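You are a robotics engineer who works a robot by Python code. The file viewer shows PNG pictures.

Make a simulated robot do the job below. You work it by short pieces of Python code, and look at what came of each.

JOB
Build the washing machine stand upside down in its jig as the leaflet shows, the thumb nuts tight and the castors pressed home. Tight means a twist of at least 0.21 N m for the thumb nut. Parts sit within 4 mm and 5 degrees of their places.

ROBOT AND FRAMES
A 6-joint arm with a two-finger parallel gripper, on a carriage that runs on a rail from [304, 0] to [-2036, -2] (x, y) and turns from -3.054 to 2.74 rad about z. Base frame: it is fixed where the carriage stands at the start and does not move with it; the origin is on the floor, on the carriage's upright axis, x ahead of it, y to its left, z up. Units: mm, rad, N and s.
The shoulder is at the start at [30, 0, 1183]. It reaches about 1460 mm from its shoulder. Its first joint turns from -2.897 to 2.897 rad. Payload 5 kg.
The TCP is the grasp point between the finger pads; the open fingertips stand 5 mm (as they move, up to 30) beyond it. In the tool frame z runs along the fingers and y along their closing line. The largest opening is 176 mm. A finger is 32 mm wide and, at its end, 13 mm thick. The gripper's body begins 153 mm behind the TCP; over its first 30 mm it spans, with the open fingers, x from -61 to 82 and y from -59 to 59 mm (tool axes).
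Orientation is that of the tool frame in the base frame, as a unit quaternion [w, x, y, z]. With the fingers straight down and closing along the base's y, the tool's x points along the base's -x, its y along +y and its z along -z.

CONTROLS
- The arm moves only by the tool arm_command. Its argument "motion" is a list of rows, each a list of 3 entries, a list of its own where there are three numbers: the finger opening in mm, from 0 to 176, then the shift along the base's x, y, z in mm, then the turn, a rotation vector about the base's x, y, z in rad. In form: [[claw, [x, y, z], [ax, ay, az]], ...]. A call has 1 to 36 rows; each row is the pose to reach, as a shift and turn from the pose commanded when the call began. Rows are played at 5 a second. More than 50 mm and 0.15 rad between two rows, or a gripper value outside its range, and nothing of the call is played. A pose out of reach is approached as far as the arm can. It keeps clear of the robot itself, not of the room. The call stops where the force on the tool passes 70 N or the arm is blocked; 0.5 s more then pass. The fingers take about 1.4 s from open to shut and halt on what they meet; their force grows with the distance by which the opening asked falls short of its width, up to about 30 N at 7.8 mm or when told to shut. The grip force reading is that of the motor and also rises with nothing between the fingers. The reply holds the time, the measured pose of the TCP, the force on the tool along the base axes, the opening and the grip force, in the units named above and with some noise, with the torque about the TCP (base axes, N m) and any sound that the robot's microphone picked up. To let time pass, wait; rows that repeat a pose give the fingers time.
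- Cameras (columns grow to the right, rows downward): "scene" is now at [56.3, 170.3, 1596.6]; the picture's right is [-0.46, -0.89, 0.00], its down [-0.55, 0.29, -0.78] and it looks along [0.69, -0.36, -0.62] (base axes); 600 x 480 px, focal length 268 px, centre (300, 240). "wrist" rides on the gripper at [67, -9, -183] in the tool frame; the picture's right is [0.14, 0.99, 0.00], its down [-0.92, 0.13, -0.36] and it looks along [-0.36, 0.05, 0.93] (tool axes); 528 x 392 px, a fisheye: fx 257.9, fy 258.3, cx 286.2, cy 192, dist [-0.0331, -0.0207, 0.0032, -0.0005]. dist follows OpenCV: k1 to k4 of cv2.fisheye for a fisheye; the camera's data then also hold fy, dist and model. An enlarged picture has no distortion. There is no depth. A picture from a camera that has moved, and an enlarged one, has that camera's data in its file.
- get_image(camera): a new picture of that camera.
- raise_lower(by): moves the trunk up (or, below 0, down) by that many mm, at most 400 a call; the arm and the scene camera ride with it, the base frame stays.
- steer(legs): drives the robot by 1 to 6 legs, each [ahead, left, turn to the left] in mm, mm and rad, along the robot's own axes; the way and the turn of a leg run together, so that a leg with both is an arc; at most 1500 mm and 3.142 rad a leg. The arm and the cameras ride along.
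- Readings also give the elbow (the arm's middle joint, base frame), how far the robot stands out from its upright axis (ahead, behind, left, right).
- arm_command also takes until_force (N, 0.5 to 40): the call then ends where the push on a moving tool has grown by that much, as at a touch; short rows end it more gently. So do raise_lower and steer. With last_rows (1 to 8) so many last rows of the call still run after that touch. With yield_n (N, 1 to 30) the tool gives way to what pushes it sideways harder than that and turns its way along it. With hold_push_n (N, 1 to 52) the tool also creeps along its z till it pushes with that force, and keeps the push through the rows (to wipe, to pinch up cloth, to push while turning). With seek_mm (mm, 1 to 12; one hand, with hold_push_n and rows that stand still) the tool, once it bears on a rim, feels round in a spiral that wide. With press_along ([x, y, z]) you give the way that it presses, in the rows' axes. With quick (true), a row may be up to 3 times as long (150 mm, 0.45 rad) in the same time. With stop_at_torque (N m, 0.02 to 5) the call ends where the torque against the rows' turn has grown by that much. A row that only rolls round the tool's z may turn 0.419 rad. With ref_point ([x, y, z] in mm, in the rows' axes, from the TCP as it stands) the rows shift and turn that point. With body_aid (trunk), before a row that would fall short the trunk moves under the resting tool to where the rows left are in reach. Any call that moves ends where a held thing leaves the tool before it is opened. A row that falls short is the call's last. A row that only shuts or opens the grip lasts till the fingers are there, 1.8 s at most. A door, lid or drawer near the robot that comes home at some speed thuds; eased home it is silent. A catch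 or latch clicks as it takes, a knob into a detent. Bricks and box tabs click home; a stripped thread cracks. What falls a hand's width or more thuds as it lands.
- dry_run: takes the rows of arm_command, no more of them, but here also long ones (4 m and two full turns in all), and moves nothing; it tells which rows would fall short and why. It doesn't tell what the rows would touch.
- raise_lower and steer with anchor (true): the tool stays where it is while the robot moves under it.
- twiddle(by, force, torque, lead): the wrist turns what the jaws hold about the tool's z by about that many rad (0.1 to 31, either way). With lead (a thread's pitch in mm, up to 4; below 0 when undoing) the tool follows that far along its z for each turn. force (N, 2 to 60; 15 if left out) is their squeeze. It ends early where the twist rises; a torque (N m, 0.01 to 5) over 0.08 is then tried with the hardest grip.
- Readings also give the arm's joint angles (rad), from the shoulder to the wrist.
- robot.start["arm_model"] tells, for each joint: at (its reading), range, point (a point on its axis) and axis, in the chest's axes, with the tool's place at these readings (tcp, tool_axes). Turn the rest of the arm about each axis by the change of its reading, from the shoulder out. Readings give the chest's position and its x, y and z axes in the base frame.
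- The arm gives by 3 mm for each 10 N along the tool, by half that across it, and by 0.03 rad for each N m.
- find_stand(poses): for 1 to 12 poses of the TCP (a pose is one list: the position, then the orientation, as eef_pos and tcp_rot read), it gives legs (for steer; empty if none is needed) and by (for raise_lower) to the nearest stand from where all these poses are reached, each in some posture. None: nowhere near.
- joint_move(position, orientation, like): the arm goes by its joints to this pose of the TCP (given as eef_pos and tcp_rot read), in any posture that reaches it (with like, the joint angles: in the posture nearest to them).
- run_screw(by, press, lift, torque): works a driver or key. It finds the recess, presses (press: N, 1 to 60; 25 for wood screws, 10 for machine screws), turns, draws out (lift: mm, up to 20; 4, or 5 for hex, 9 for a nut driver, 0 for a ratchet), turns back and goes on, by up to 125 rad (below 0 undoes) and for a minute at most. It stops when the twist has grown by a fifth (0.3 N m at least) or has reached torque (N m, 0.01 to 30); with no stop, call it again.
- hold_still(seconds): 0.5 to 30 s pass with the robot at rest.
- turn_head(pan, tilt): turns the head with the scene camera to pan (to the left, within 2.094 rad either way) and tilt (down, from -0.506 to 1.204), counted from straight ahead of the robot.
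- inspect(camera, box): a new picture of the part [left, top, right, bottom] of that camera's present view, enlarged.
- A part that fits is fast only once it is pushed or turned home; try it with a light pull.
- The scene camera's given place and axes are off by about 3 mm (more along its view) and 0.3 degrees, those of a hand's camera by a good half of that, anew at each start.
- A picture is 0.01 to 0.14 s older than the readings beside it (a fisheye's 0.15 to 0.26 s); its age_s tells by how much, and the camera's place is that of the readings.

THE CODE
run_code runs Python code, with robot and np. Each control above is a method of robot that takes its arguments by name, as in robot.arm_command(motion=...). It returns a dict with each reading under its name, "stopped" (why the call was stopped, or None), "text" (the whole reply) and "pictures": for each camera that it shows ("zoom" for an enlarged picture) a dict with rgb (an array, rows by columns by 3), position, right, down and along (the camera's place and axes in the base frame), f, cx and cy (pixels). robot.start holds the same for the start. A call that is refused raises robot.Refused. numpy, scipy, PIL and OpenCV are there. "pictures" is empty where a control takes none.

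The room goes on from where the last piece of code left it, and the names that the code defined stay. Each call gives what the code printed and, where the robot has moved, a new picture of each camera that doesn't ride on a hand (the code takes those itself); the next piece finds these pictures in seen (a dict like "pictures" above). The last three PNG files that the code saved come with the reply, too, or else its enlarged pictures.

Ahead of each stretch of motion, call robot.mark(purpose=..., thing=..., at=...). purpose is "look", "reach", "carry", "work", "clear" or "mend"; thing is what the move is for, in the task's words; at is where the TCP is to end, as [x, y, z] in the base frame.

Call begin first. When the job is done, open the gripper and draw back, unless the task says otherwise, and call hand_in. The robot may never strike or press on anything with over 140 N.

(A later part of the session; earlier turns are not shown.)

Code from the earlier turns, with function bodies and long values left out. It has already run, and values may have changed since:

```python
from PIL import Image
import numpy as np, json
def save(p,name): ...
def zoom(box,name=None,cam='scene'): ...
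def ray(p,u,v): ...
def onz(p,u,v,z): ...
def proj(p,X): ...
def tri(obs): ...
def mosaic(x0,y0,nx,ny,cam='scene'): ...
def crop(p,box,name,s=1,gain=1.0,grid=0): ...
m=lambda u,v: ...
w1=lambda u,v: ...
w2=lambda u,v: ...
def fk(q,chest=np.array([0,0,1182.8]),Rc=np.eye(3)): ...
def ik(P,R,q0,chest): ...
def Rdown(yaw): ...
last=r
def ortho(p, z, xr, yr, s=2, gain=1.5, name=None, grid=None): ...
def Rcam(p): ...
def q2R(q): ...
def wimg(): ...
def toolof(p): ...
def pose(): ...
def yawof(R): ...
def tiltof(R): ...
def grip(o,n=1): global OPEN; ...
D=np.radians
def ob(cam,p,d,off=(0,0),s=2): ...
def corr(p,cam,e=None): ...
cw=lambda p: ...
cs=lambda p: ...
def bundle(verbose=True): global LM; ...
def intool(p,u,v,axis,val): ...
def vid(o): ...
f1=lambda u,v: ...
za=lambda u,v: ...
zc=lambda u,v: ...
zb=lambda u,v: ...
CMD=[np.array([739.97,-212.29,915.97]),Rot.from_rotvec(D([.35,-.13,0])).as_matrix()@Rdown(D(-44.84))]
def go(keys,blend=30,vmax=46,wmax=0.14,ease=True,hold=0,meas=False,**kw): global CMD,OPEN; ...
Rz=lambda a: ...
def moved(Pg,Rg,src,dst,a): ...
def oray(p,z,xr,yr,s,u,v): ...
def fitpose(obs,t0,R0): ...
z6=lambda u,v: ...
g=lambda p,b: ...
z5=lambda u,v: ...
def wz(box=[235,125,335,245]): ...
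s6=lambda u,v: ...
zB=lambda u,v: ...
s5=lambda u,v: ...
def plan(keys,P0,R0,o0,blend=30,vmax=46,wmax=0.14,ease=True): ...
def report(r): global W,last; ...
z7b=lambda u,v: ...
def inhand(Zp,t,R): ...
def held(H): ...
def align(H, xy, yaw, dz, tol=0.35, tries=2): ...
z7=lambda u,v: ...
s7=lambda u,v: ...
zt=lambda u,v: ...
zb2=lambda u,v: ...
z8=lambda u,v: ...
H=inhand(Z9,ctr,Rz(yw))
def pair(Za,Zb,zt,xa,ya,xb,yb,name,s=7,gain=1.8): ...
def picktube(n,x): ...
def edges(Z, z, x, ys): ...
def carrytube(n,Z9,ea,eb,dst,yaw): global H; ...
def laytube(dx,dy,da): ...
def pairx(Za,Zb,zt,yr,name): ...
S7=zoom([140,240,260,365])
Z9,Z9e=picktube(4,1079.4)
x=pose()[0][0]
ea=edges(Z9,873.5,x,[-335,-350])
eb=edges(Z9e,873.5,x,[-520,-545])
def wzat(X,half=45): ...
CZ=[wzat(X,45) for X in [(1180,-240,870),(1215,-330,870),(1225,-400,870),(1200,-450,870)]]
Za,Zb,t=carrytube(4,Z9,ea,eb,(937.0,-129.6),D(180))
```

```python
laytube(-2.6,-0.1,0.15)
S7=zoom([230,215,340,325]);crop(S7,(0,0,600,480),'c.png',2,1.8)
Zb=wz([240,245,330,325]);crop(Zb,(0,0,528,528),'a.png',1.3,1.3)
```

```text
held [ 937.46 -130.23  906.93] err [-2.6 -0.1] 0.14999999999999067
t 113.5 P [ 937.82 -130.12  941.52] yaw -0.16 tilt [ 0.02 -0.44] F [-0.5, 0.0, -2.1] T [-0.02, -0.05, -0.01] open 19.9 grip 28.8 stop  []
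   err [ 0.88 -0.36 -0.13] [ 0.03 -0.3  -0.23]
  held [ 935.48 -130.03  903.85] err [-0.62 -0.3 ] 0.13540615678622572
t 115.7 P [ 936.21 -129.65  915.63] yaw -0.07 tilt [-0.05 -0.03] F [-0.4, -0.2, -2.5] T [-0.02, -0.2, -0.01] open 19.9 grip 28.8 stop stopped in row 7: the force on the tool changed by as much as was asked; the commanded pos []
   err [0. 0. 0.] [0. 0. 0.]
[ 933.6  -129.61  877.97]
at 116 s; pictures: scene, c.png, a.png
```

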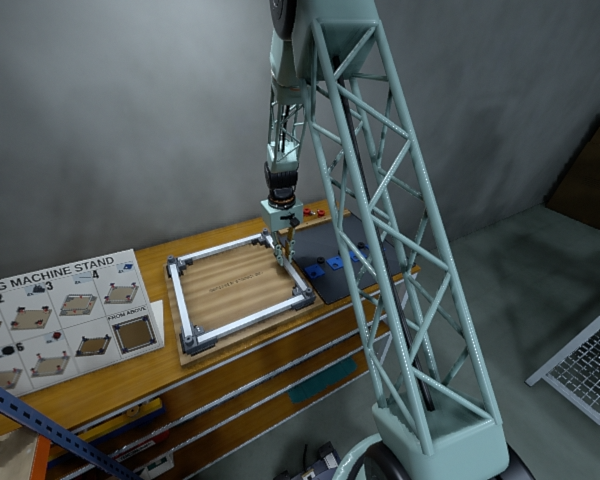

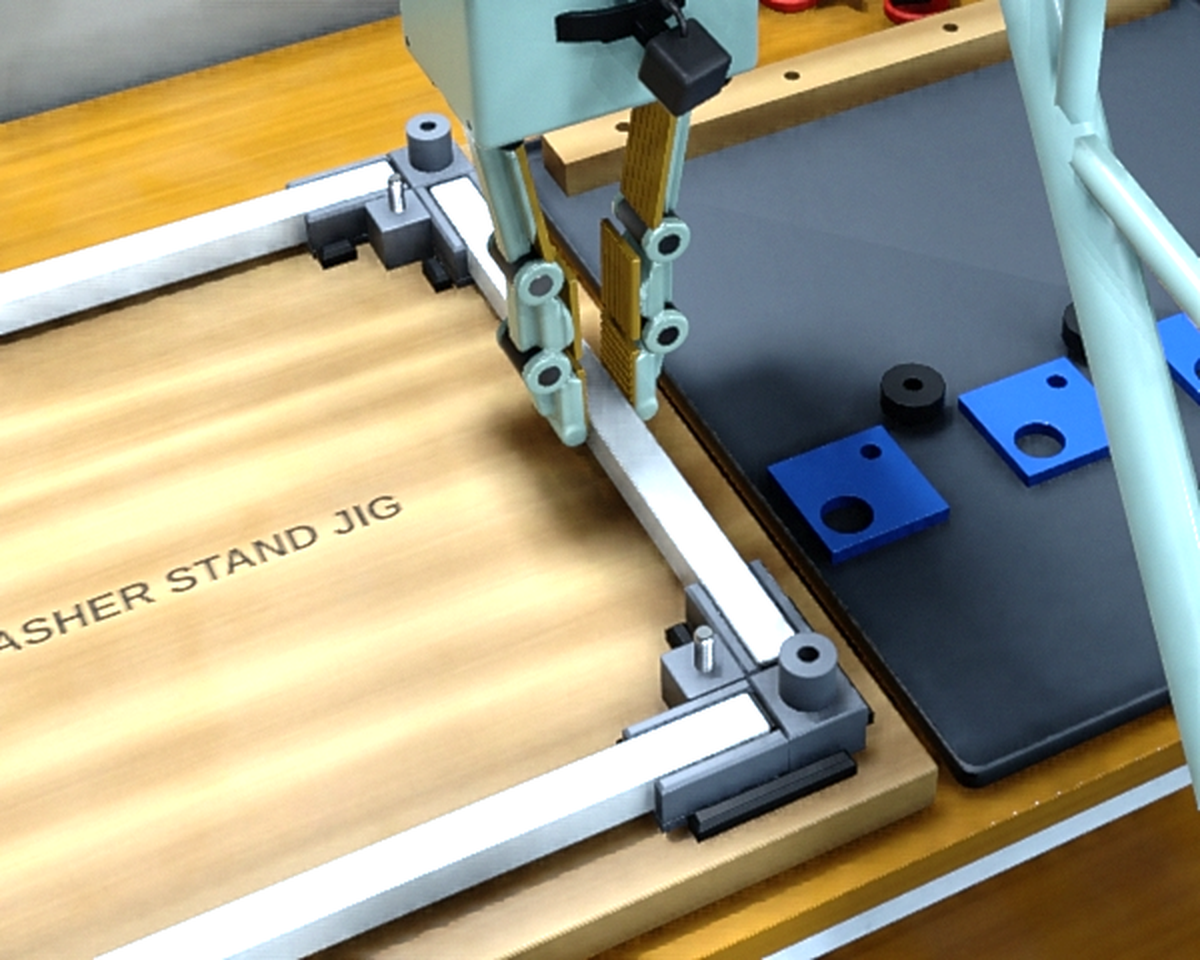

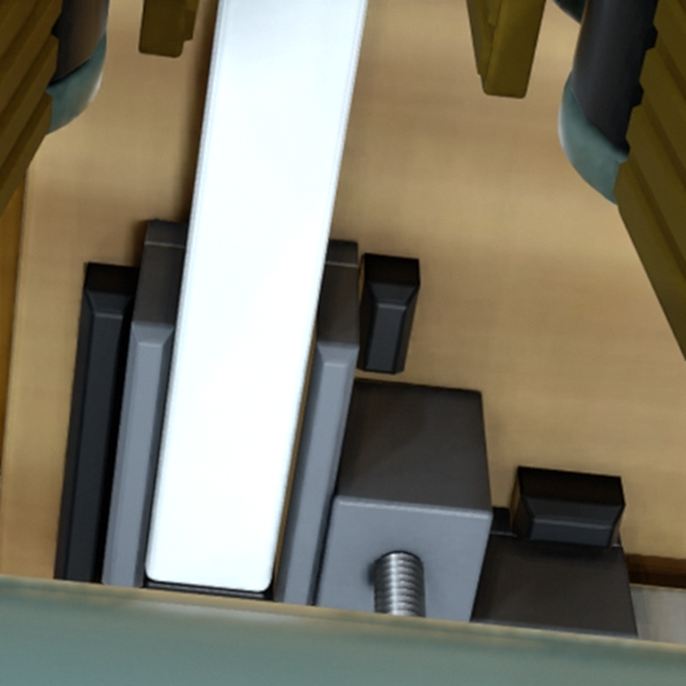

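```python
robot.mark(purpose='clear',thing='tube 4',at=[936,-130,965])
r=grip(34)
robot.mark(purpose='reach',thing='plate 1',at=[864,-221.5,887])
p=CMD[0]
r=go([(p+[0,0,50],None,None,30),((864.3,-221.6,950),D(-90),70),((864.3,-221.6,903),None,None,20)],blend=20,hold=2)
Z8=wz([195,110,375,265]);crop(Z8,(0,0,528,528),'a.png',2,1.5)
S8=zoom([290,248,340,288]);crop(S8,(0,0,600,480),'b.png',2,1.8)
M4,_=mosaic(150,205,2,2);crop(M4,(0,100,1100,960),'c.png',1.2,1.5)
```

```text
t 116.2 P [ 936.35 -129.68  915.68] yaw -0.08 tilt [-0.06 -0.08] F [0.0, -0.9, 0.1] T [0.0, 0.0, -0.01] open 34.4 grip 0.0 stop  ['mean force: [-0.24, 0.24, -0.62]']
t 120.2 P [ 863.59 -223.44  904.31] yaw -90.09 tilt [-0.17 -0.09] F [-0.1, -0.2, -1.1] T [-0.03, -0.04, -0.04] open 70.0 grip 0.1 stop  ['mean force: [-0.13, -0.59, 0.21]']
   err [-0.71 -1.84  1.31] [-0.17 -0.09 -0.09]
at 120 s; pictures: scene, a.png, b.png, c.png
```

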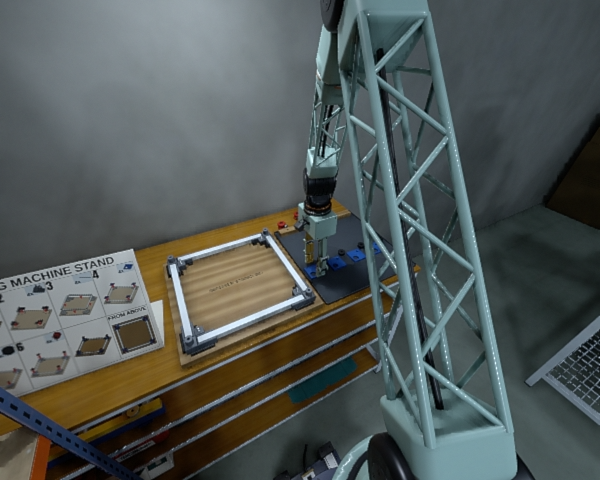

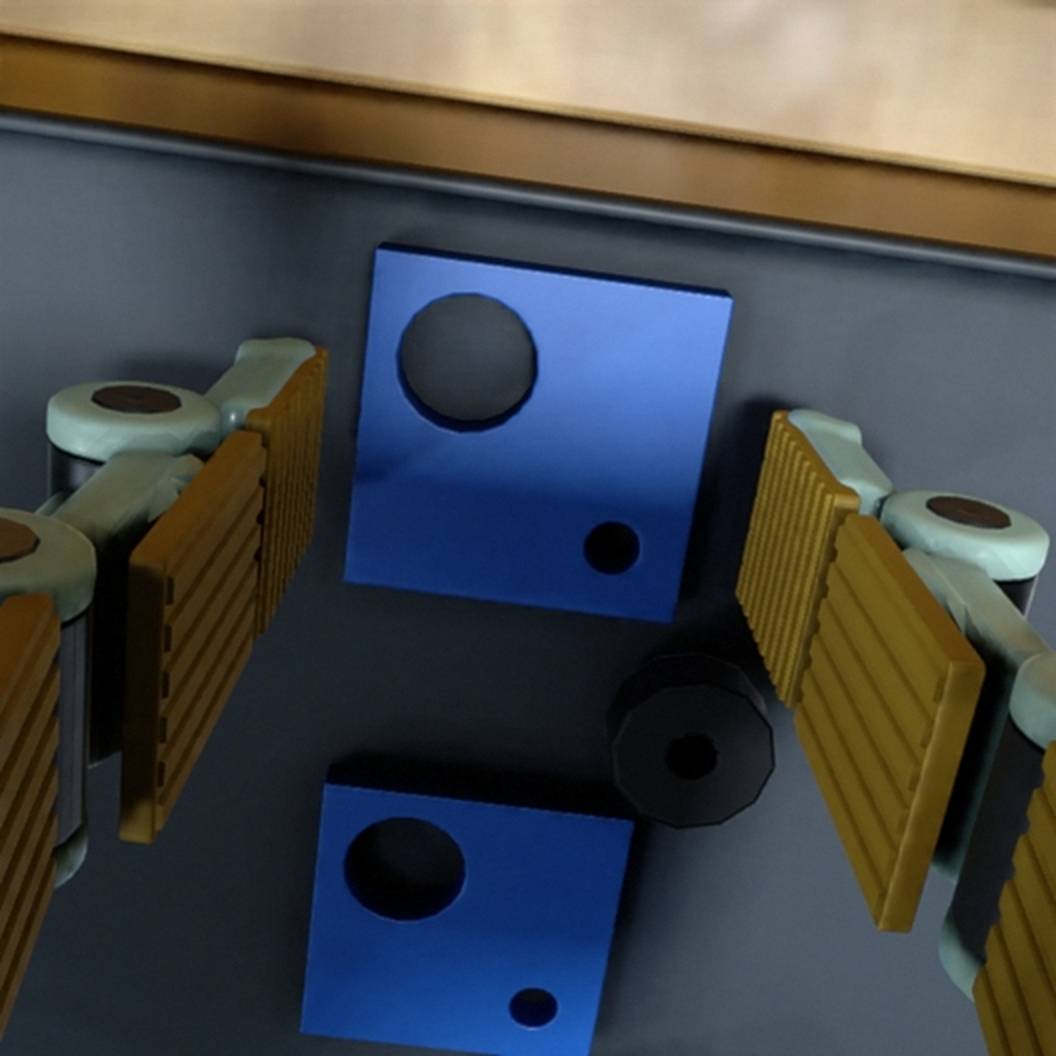

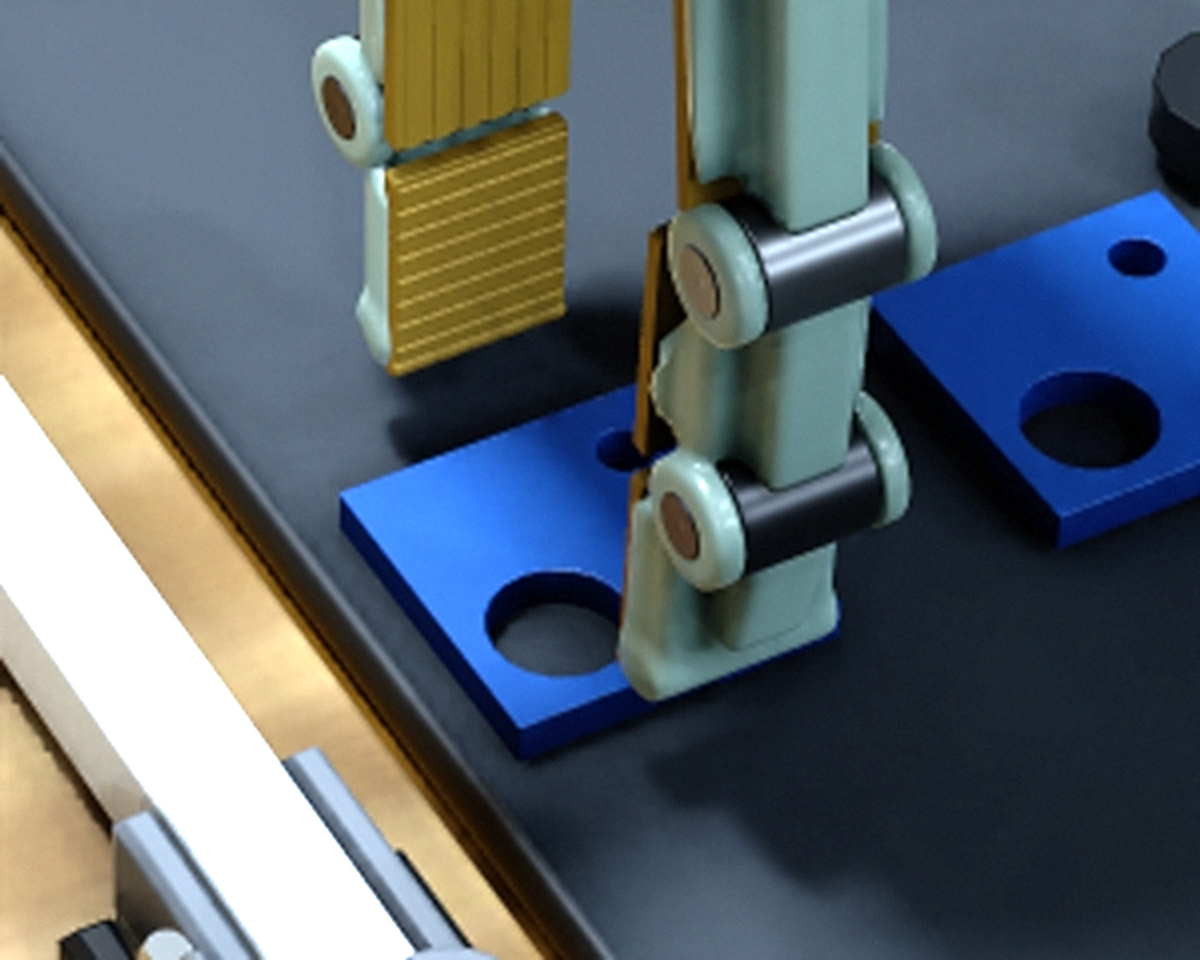

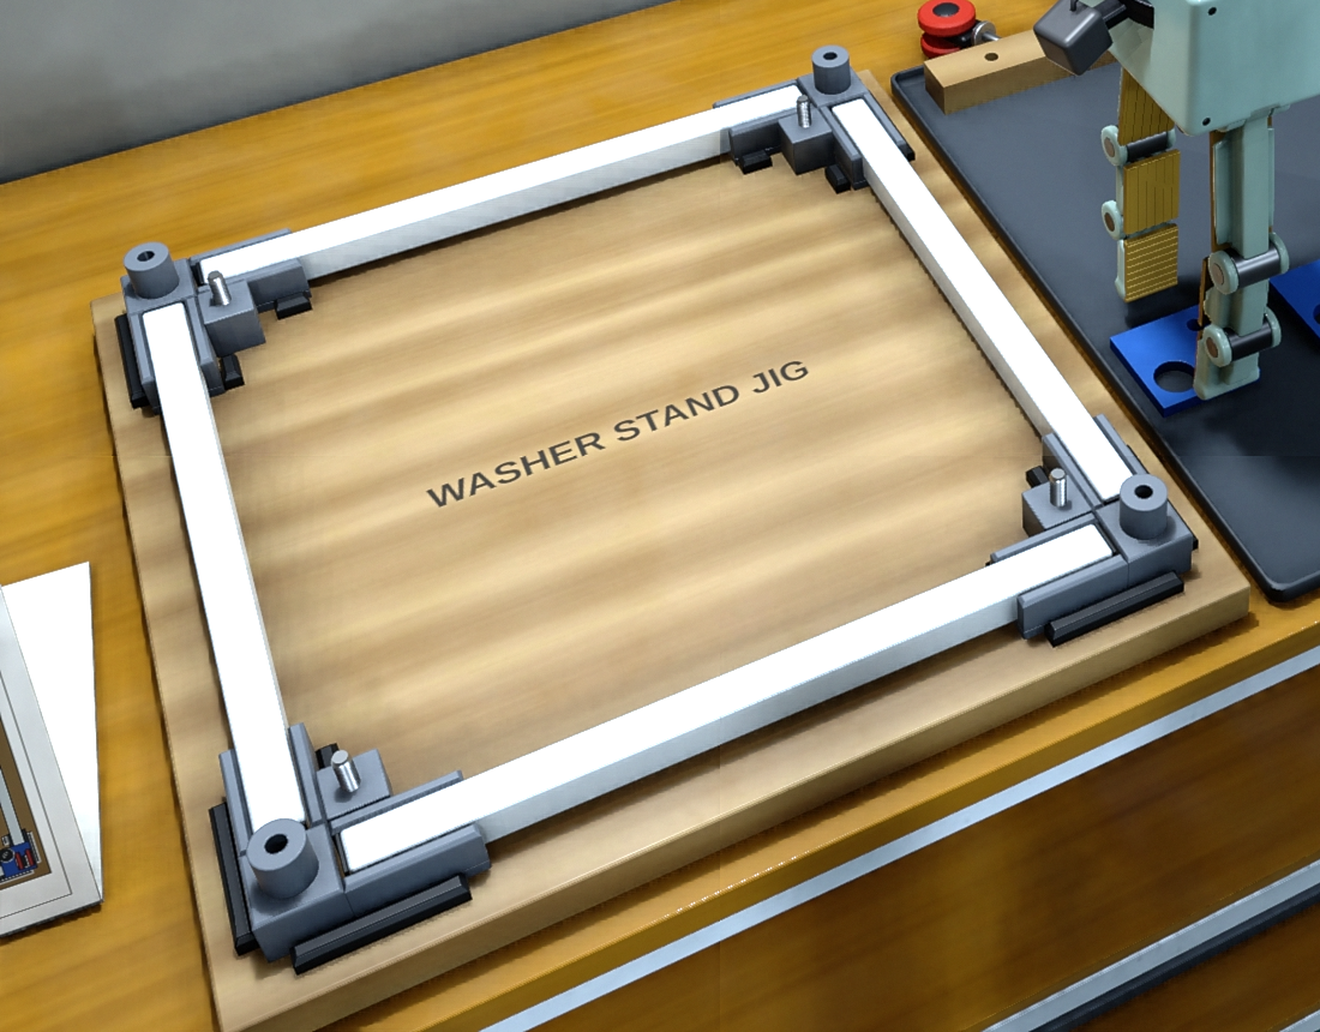

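```python
z8=lambda u,v:(cw(Z8),u/2,v/2);s8=lambda u,v:(cs(S8),u/2,v/2)
P,R=toolof(Z8)
for a,b in [((397,378),(773,413)),((566,314),(736,598)),((341,495),(733,298)),((521,730),(377,249)),((521,760),(382,243)),((556,622),(468,362)),((1089,419),(405,868)),((1137,257),(533,1008))]:
    X,e=tri([s8(*a),z8(*b)]);print(X,e,R.T@(X-P))
```

```text
[ 898.93 -206.83  877.12] [0.6, 0.6] [16.75 35.26 27.2 ]
[ 898.92 -238.29  877.87] [0.6, 0.6] [-14.72  35.31  26.54]
[ 891.53 -192.47  863.64] [0.4, 0.4] [31.13 27.82 40.63]
[ 833.61 -192.74  863.08] [0.3, 0.3] [ 30.77 -30.1   41.09]
[ 833.69 -192.93  856.17] [0.2, 0.2] [ 30.61 -30.03  48.  ]
[ 850.28 -208.65  864.31] [0.4, 0.4] [ 14.88 -13.4   39.94]
[ 850.08 -308.38  864.05] [0.2, 0.2] [-84.84 -13.44  40.48]
[ 878.68 -337.07  864.64] [0.2, 0.2] [-113.49   15.2    40.02]
at 120 s; pictures: none, as the robot has not moved
```

```python
r=go([(CMD[0]+[-0.9,1.7,-19.0],None,None)],vmax=8)
print(pose()[0])
if abs(pose()[0][2]-885.4)>1.0: r=go([(CMD[0]+[0,0,885.4-pose()[0][2]],None,None)],vmax=4,ease=False)
r=grip(48)
Z9=wz([215,115,355,245]);crop(Z9,(0,0,528,528),'a.png',2,2.0)
S8=zoom([290,248,340,288]);crop(S8,(0,0,600,480),'b.png',1.5,1.8)
```

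```text
t 121.4 P [ 863.98 -219.99  885.58] yaw -90.06 tilt [-0.06 -0.08] F [0.4, 0.6, -0.7] T [-0.05, -0.03, 0.03] open 70.0 grip 0.1 stop  []
   err [ 0.58 -0.09  1.58] [-0.06 -0.08 -0.06]
[ 863.98 -219.99  885.58]
t 122.2 P [ 863.95 -220.11  885.69] yaw -90.06 tilt [-0.06 -0.1 ] F [0.0, -0.4, 0.4] T [-0.01, -0.03, -0.01] open 59.0 grip 29.4 stop  ['mean force: [-0.04, -0.22, 0.25]']
at 122 s; pictures: scene, a.png, b.png
```

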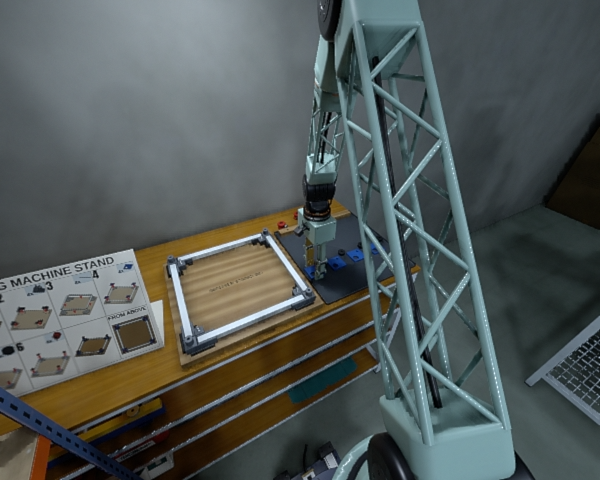

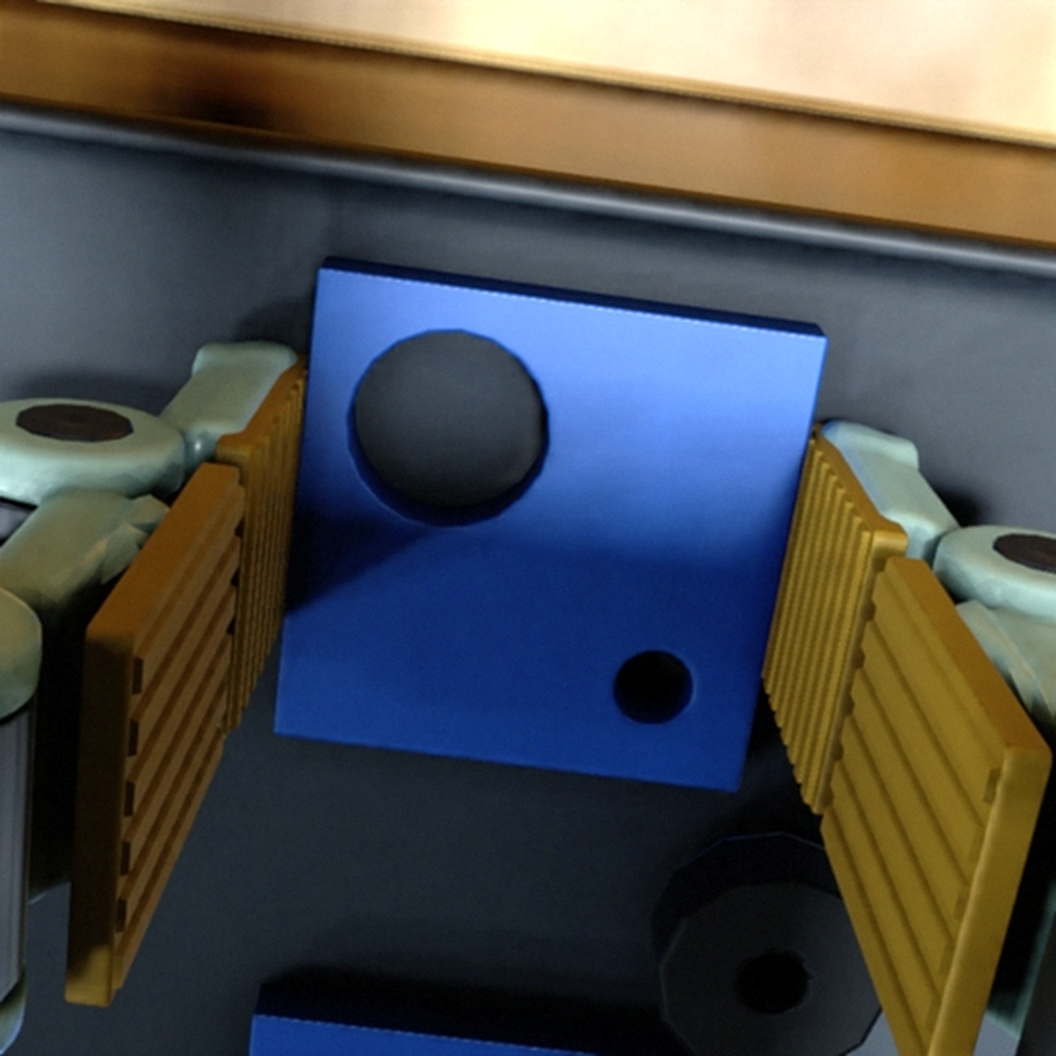

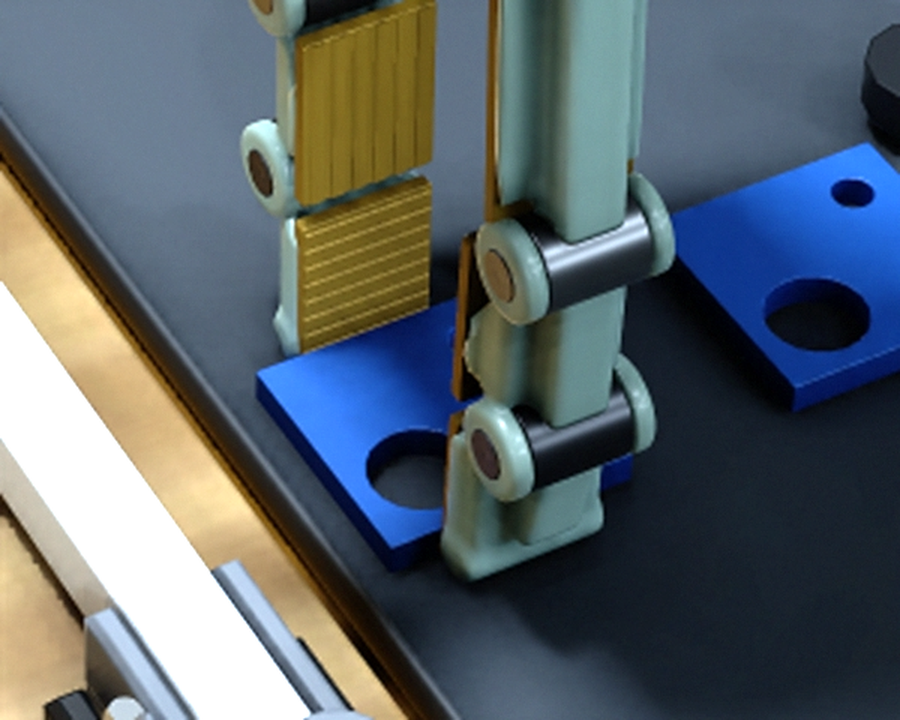

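```python
def platepose(Z,corners,big,small,s=2,z0=862):
    # model frame: big hole at origin, small hole at (29,29), top face z=0
    c=cw(Z);zz=z0
    for i in range(4):
        Q=np.array([onz(c,u/s,v/s,zz) for u,v in corners]);L=np.mean(np.linalg.norm(Q-np.roll(Q,1,0),axis=1));zz=c['position'][2]-(c['position'][2]-zz)*59/L
    b=onz(c,big[0]/s,big[1]/s,zz);m=onz(c,small[0]/s,small[1]/s,zz)
    ed=Q-np.roll(Q,1,0);a=np.arctan2(ed[:,1],ed[:,0]);yh=np.arctan2(*(m-b)[1::-1])-D(45)
    ya=yh+np.mean((a-yh+np.pi/4)%(np.pi/2)-np.pi/4)
    print('z',zz,'big',b,'small',m,'d',np.linalg.norm(m-b),'yaw holes %.2f edges %.2f'%(np.degrees(yh),np.degrees(ya)),'centre',Q.mean(0))
    return b,ya,m
b,ya,m_=platepose(Z9,[(319,268),(826,337),(739,791),(275,731)],(449,428),(653,687))
BOSS={'NR':(746.3,-130.2,0),'FR':(1126.3,-129.9,90),'FL':(1125.7,251.0,-180),'NL':(746.4,250.9,-90)}
def carryplate(n,Z9,b,ya,key):
    global H
    Pg,Rg=toolof(Z9);H=inhand(Z9,b,Rz(ya));x,y,a=BOSS[key]
    Pp,Rp=moved(Pg,Rg,b,[x,y,907.5],D(a)-ya)
    robot.mark(purpose='carry',thing='plate %d'%n,at=Pp.round().tolist())
    go([(CMD[0]+[0,0,100],None,None,30),(Pp+[0,0,58],Rp,None),(Pp+[0,0,26],None,None,12)],blend=25,hold=2)
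    print(held(H)[0]);Z=wz([225,125,345,235]);crop(Z,(0,0,528,528),'a.png',2,2.0);return Z
Z10=carryplate(1,Z9,b,ya,'NR')
S8=zoom([275,265,335,313]);crop(S8,(0,0,600,480),'b.png',1.5,1.8)
```

```text
z 860.1299592974424 big [ 851.61 -209.48  860.13] small [ 880.81 -239.02  860.13] d 41.53357899639182 yaw holes -90.33 edges -89.90 centre [ 864.22 -222.19  860.13]
t 126.5 P [ 756.91 -119.54  960.62] yaw -0.31 tilt [ 0.38 -0.05] F [0.3, 0.6, -0.6] T [0.02, -0.02, 0.02] open 59.0 grip 29.5 stop  ['mean force: [0.03, 0.25, -0.63]']
   err [-0.04 -1.67  1.56] [ 0.28  0.01 -0.15]
[ 746.23 -131.71  935.01]
at 127 s; pictures: scene, a.png, b.png
```

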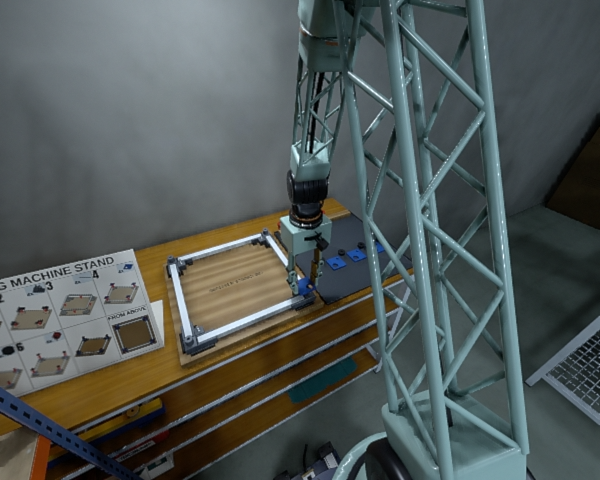

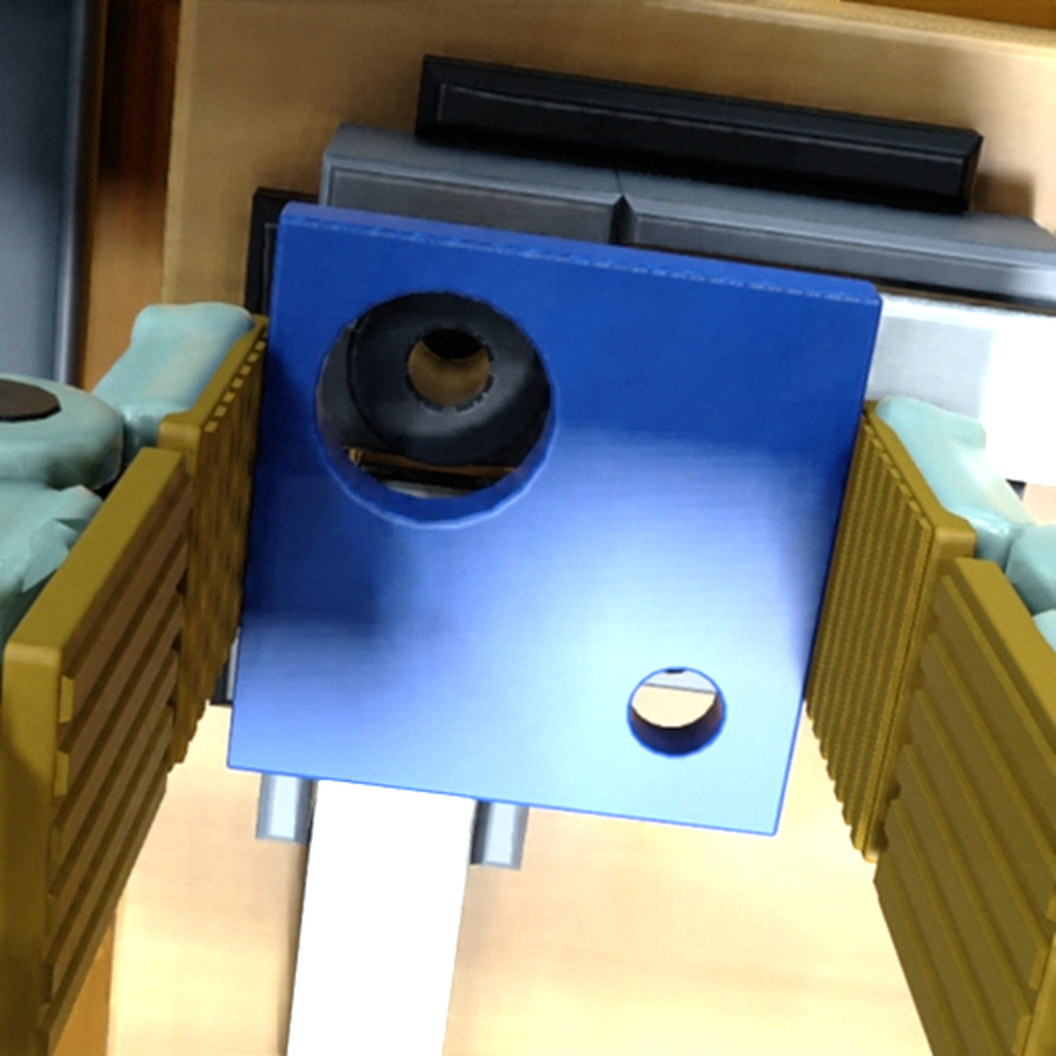

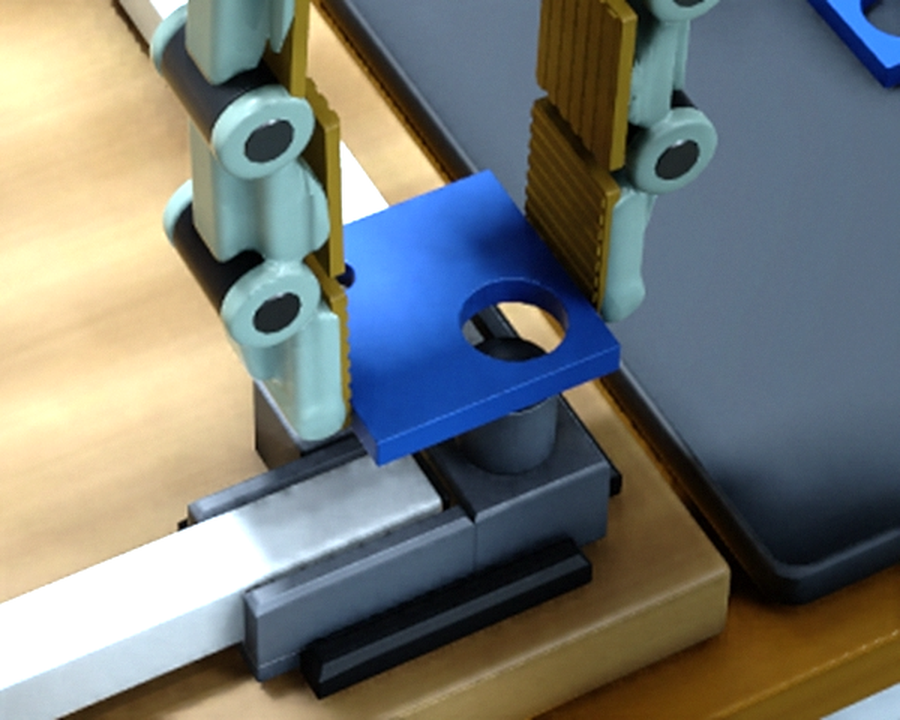

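```python
z=lambda u,v:(cw(Z10),u/2,v/2);s8=lambda u,v:(cs(S8),u/1.5,v/1.5)
print(tri([z(437,408),s8(514,320)]),tri([z(879,298),s8(379,437)]),tri([z(281,217),s8(620,346)]))
b2,ya2,m2=platepose(Z10,[(281,217),(879,298),(775,835),(228,767)],(437,408),(677,711),z0=935)
print('boss',onz(*z(450,368),920),'block edge',onz(*z(340,124),875.5),onz(*z(1030,219),875.5))
print('tube end gap',onz(*s8(441,508),900),onz(*s8(471,512),898))
```

```text
(array([ 745.93, -131.09,  937.6 ]), [0.4, 0.4]) (array([729.57, -89.94, 938.56]), [0.8, 0.8]) (array([ 729.36, -147.96,  937.09]), [0.4, 0.4])
z 934.5321159332728 big [ 746.51 -131.37  934.53] small [ 775.9  -102.45  934.53] d 41.22781144274002 yaw holes -0.45 edges -0.16 centre [ 759.21 -119.18  934.53]
boss [ 746.04 -130.58  920.  ] block edge [ 729.07 -147.52  875.5 ] [729.22 -61.57 875.5 ]
tube end gap [ 735.35 -107.55  900.  ] [ 732.78 -113.63  898.  ]
at 127 s; pictures: none, as the robot has not moved
```

```python
def layplate(dx,dy,da):
    t,R=held(H);a0=np.arctan2(R[1,0],R[0,0])
    align(H,t[:2]+[dx,dy],a0+D(da),-4.5,tol=0.8)
    r=go([(CMD[0]+[0,0,-29],None,None)],vmax=4.5,ease=False,until_force=4);print(held(H)[0])
layplate(0,0.6,0.15)
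Z=wz([225,125,345,235]);crop(Z,(0,0,528,528),'a.png',1.5,2.0)
S8=zoom([275,265,335,313]);crop(S8,(0,0,600,480),'b.png',1.5,1.8)
```

```text
held [ 746.23 -131.71  935.01] err [0.  0.6] 0.14999999999999067
t 127.3 P [ 758.14 -118.63  955.81] yaw 0.13 tilt [-0.06 -0.52] F [1.5, 0.3, -0.3] T [0.01, -0.01, -0.01] open 59.0 grip 29.5 stop  []
   err [ 1.22 -1.38  1.25] [-0.16 -0.46  0.15]
  held [ 747.76 -131.08  930.2 ] err [-1.53 -0.03] -0.2988075890009643
t 127.8 P [ 755.89 -117.06  955.14] yaw -0.41 tilt [ 0.2  -0.01] F [-0.6, 0.1, -0.2] T [0.04, 0.07, -0.01] open 59.0 grip 30.2 stop  []
   err [0.44 0.28 1.08] [ 0.1   0.05 -0.1 ]
  held [ 745.16 -129.29  929.57] err [ 1.06 -1.82]
t 129.9 P [ 755.88 -116.65  931.51] yaw -0.23 tilt [ 0.19 -0.23] F [0.2, -0.7, 1.9] T [0.03, 0.03, 0.04] open 59.0 grip 30.1 stop stopped in row 7: the force on the tool changed by as much as was asked; the commanded pos []
   err [0. 0. 0.] [0. 0. 0.]
[ 745.29 -128.92  905.9 ]
at 130 s; pictures: scene, a.png, b.png
```

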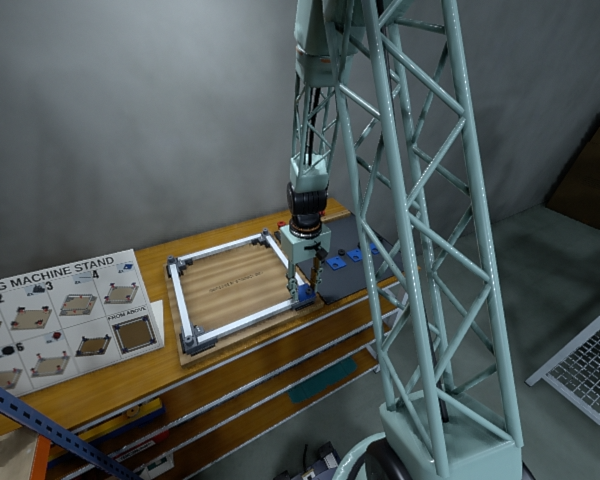

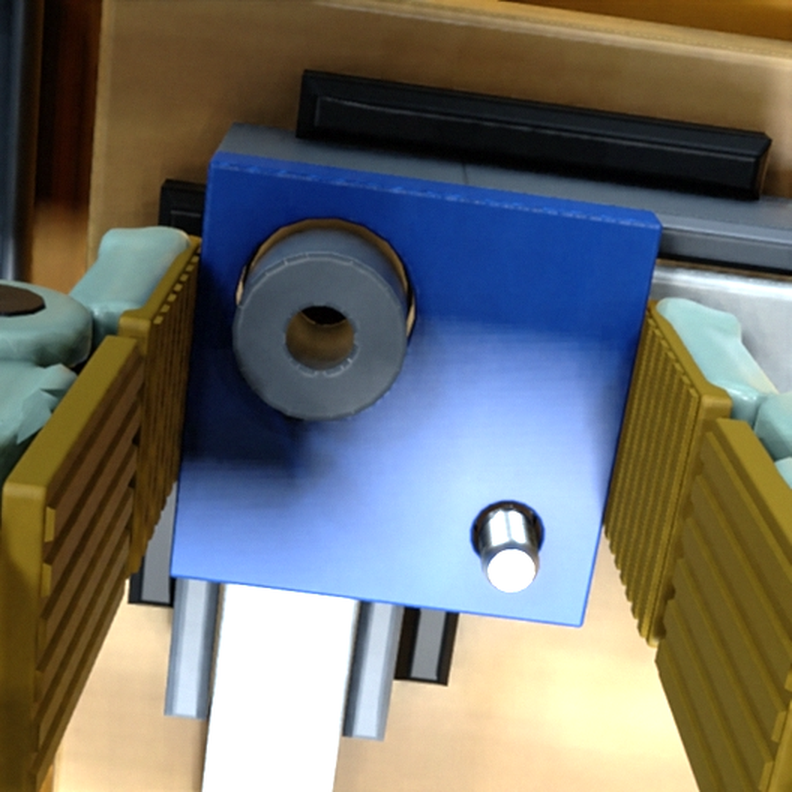

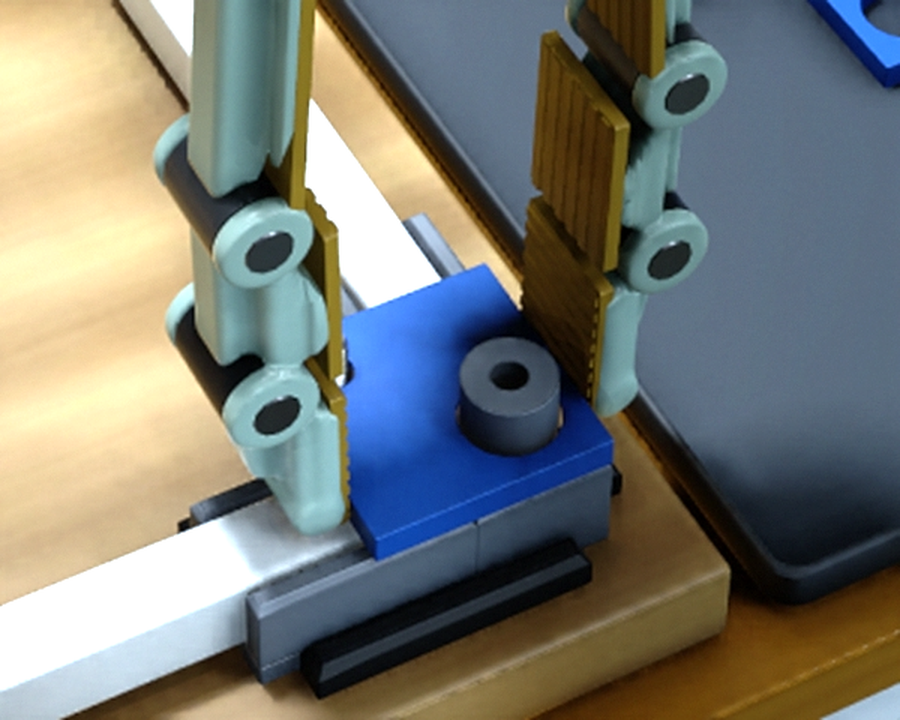

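```python
def pickplate(n,y,yaw):
    robot.mark(purpose='reach',thing='plate %d'%n,at=[864,y,885])
    p=CMD[0]
    go([(p+[0,0,45],None,None,25),((864,y,962),D(yaw),70),((864,y,885.6),None,None,18)],blend=20)
    dz=885.4-pose()[0][2]
    if abs(dz)>1.3: go([(CMD[0]+[0,0,dz],None,None)],vmax=4,ease=False)
    grip(48)
    Z9=wz([215,115,355,245]);crop(Z9,(0,0,528,528),'a.png',2,2.0);return Z9
robot.mark(purpose='clear',thing='plate 1',at=[756,-117,976])
r=grip(70)
Z9=pickplate(2,-321.6,-90)
```

```text
t 130.4 P [ 755.63 -116.58  931.43] yaw -0.22 tilt [ 0.21 -0.25] F [-0.6, 0.7, 0.4] T [0.03, 0.0, -0.01] open 70.4 grip 0.1 stop  ['mean force: [0.21, 0.06, 0.6]']
t 134.6 P [ 862.33 -323.59  884.59] yaw -89.90 tilt [0.15 0.21] F [0.0, 0.0, 0.3] T [-0.02, 0.01, 0.03] open 70.0 grip 0.0 stop  []
   err [-1.67 -1.99 -1.01] [0.15 0.21 0.1 ]
t 135.1 P [ 862.38 -323.65  884.92] yaw -89.89 tilt [0.13 0.14] F [-0.4, -0.1, 1.1] T [0.01, -0.07, 0.04] open 58.8 grip 29.8 stop  ['mean force: [0.37, 0.01, 0.25]']
at 135 s; pictures: scene, a.png
```

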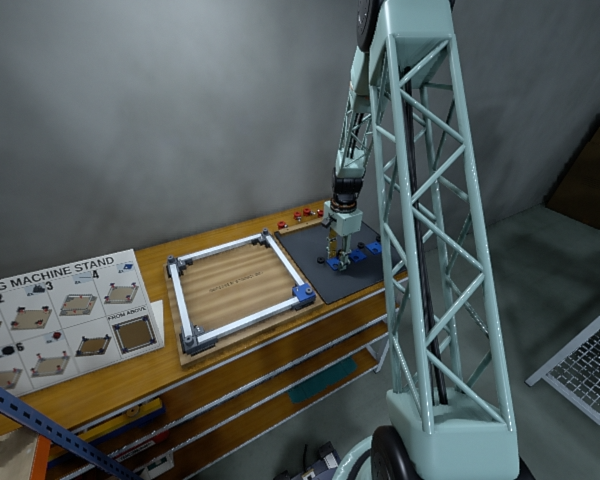

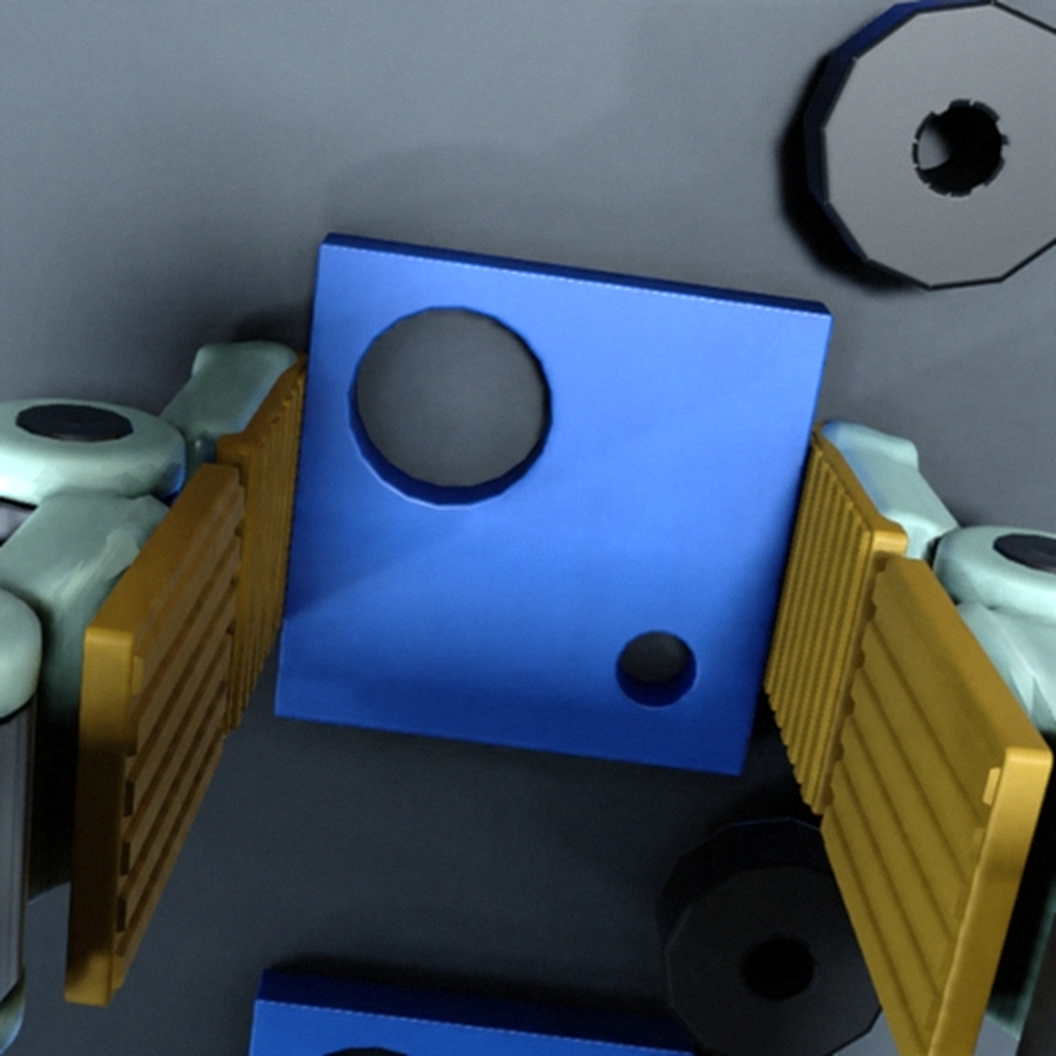

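```python
_plan=plan
def plan(*a,**k):
    rows,o=_plan(*a,**k);prev=np.zeros(3)
    for r_ in rows:
        v=np.array(r_[2]);n=np.linalg.norm(v)
        if n>2:
            w=v-2*np.pi*v/n
            if np.linalg.norm(w-prev)<np.linalg.norm(v-prev): v=w
        r_[2]=[float(x) for x in v];prev=v
    return rows,o
def via(Pa,Ra,Pb,Rb):
    # keys from a to b whose turn goes through the yaw range the wrist has
    ya,yb=yawof(Ra),yawof(Rb)
    if abs(yb-ya)>D(150): return [((np.array(Pa)+Pb)/2,Rz((yb-ya)/2)@Ra,None),(Pb,Rb,None)]
    return [(Pb,Rb,None)]
def carryplate(n,Z9,b,ya,key):
    global H
    Pg,Rg=toolof(Z9);H=inhand(Z9,b,Rz(ya));x,y,a=BOSS[key]
    Pp,Rp=moved(Pg,Rg,b,[x,y,907.5],D(a)-ya)
    robot.mark(purpose='carry',thing='plate %d'%n,at=Pp.round().tolist())
    go([(CMD[0]+[0,0,100],None,None,30)]+via(CMD[0]+[0,0,100],CMD[1],Pp+[0,0,58],Rp)+[(Pp+[0,0,24],None,None,12)],blend=25,hold=2)
    print(held(H)[0]);Z=wz([225,125,345,235]);crop(Z,(0,0,528,528),'a.png',2,2.0);return Z
b,ya,m_=platepose(Z9,[(321,245),(832,316),(742,774),(275,714)],(450,406),(657,668))
Z10=carryplate(2,Z9,b,ya,'FR')
S8=zoom([240,213,300,261]);crop(S8,(0,0,600,480),'b.png',1.5,1.8)
```

```text
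z 859.8894414472958 big [ 849.69 -310.2   859.89] small [ 879.17 -339.55  859.89] d 41.60230672997164 yaw holes -89.87 edges -89.81 centre [ 862.48 -322.99  859.89]
t 141.8 P [1112.66 -115.78  955.82] yaw 90.06 tilt [-0.27 -0.42] F [-0.3, 0.1, -0.2] T [0.0, 0.02, 0.03] open 58.8 grip 29.6 stop  ['mean force: [-0.26, -0.11, -0.66]']
   err [-1.    0.62 -0.71] [-0.14 -0.28  0.14]
[1125.46 -129.3   930.88]
at 142 s; pictures: scene, a.png, b.png
```

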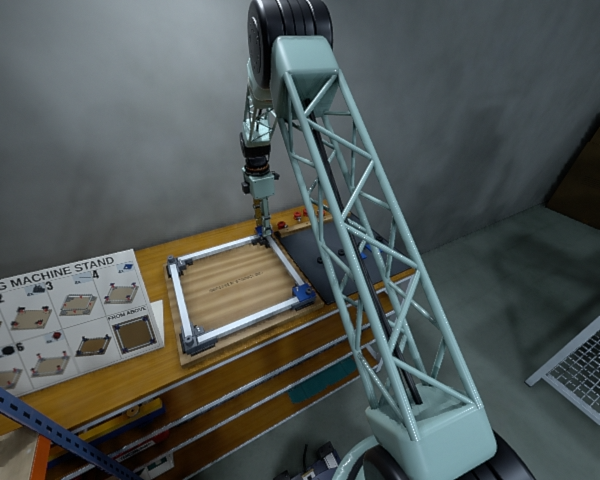

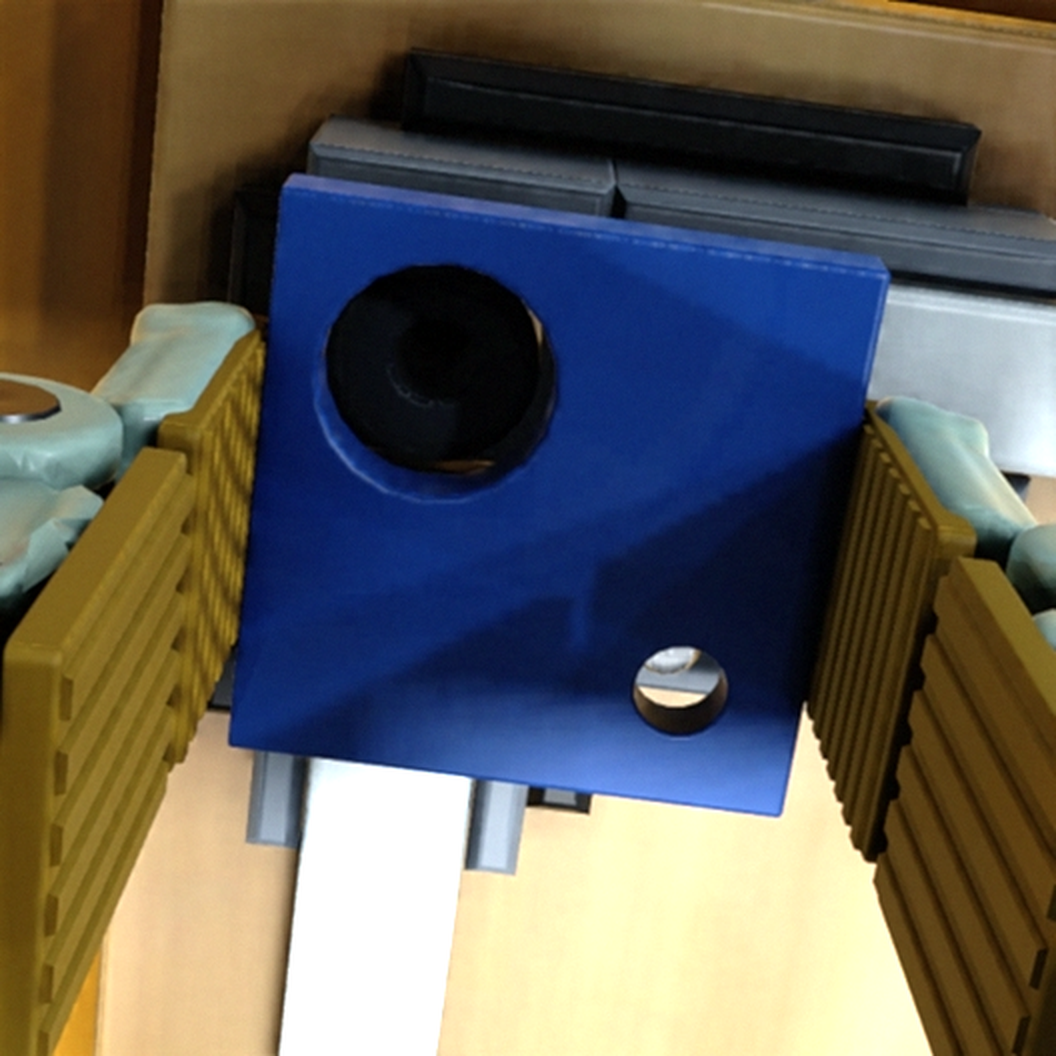

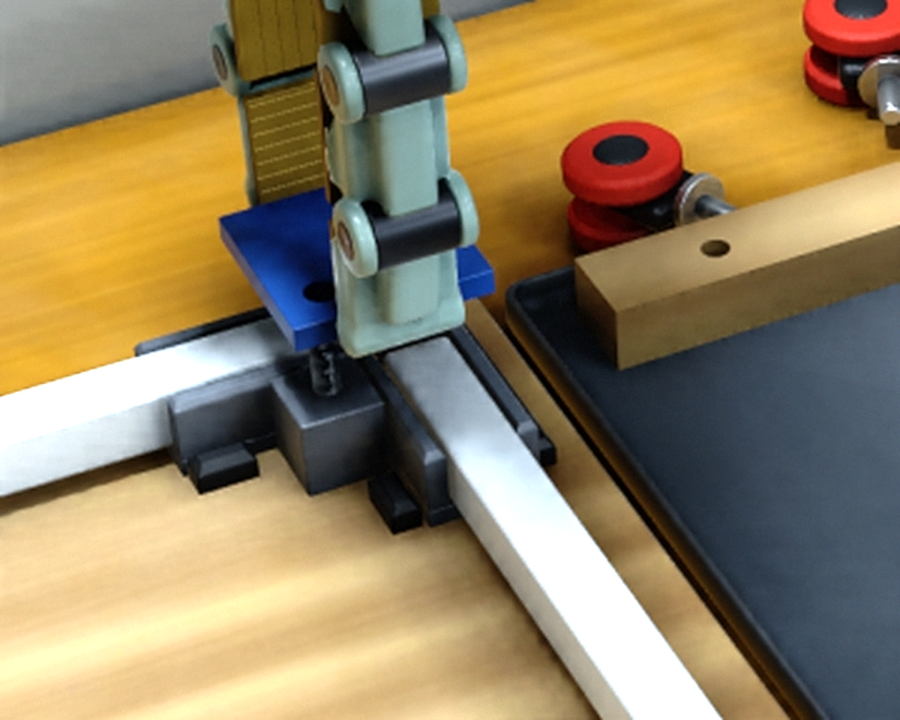

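```python
crop(Z10,(140,110,300,270),'a.png',5,7.0)
z=lambda u,v:(cw(Z10),u/2,v/2)
b2,ya2,m2=platepose(Z10,[(283,188),(891,272),(779,816),(229,745)],(437,383),(681,691),z0=935)
print('hole at true z',onz(*z(437,383),b2[2]+1.5))
print('boss',onz(*z(436,360),920),'block corner',onz(*z(331,116),875.5),onz(*z(1030,211),875.5),'arm end',onz(*z(247,841),898),onz(*z(516,875),898))
```

```text
z 930.7748028796473 big [1125.22 -129.    930.77] small [1095.94  -99.93  930.77] d 41.266636031322065 yaw holes 90.21 edges 90.08 centre [1112.63 -116.59  930.77]
hole at true z [1125.19 -129.39  932.27]
boss [1125.82 -128.6   920.  ] block corner [1142.84 -145.32  875.5 ] [1057.59 -146.07  875.5 ] arm end [1141.95  -59.23  898.  ] [1108.24  -59.35  898.  ]
at 142 s; pictures: a.png
```

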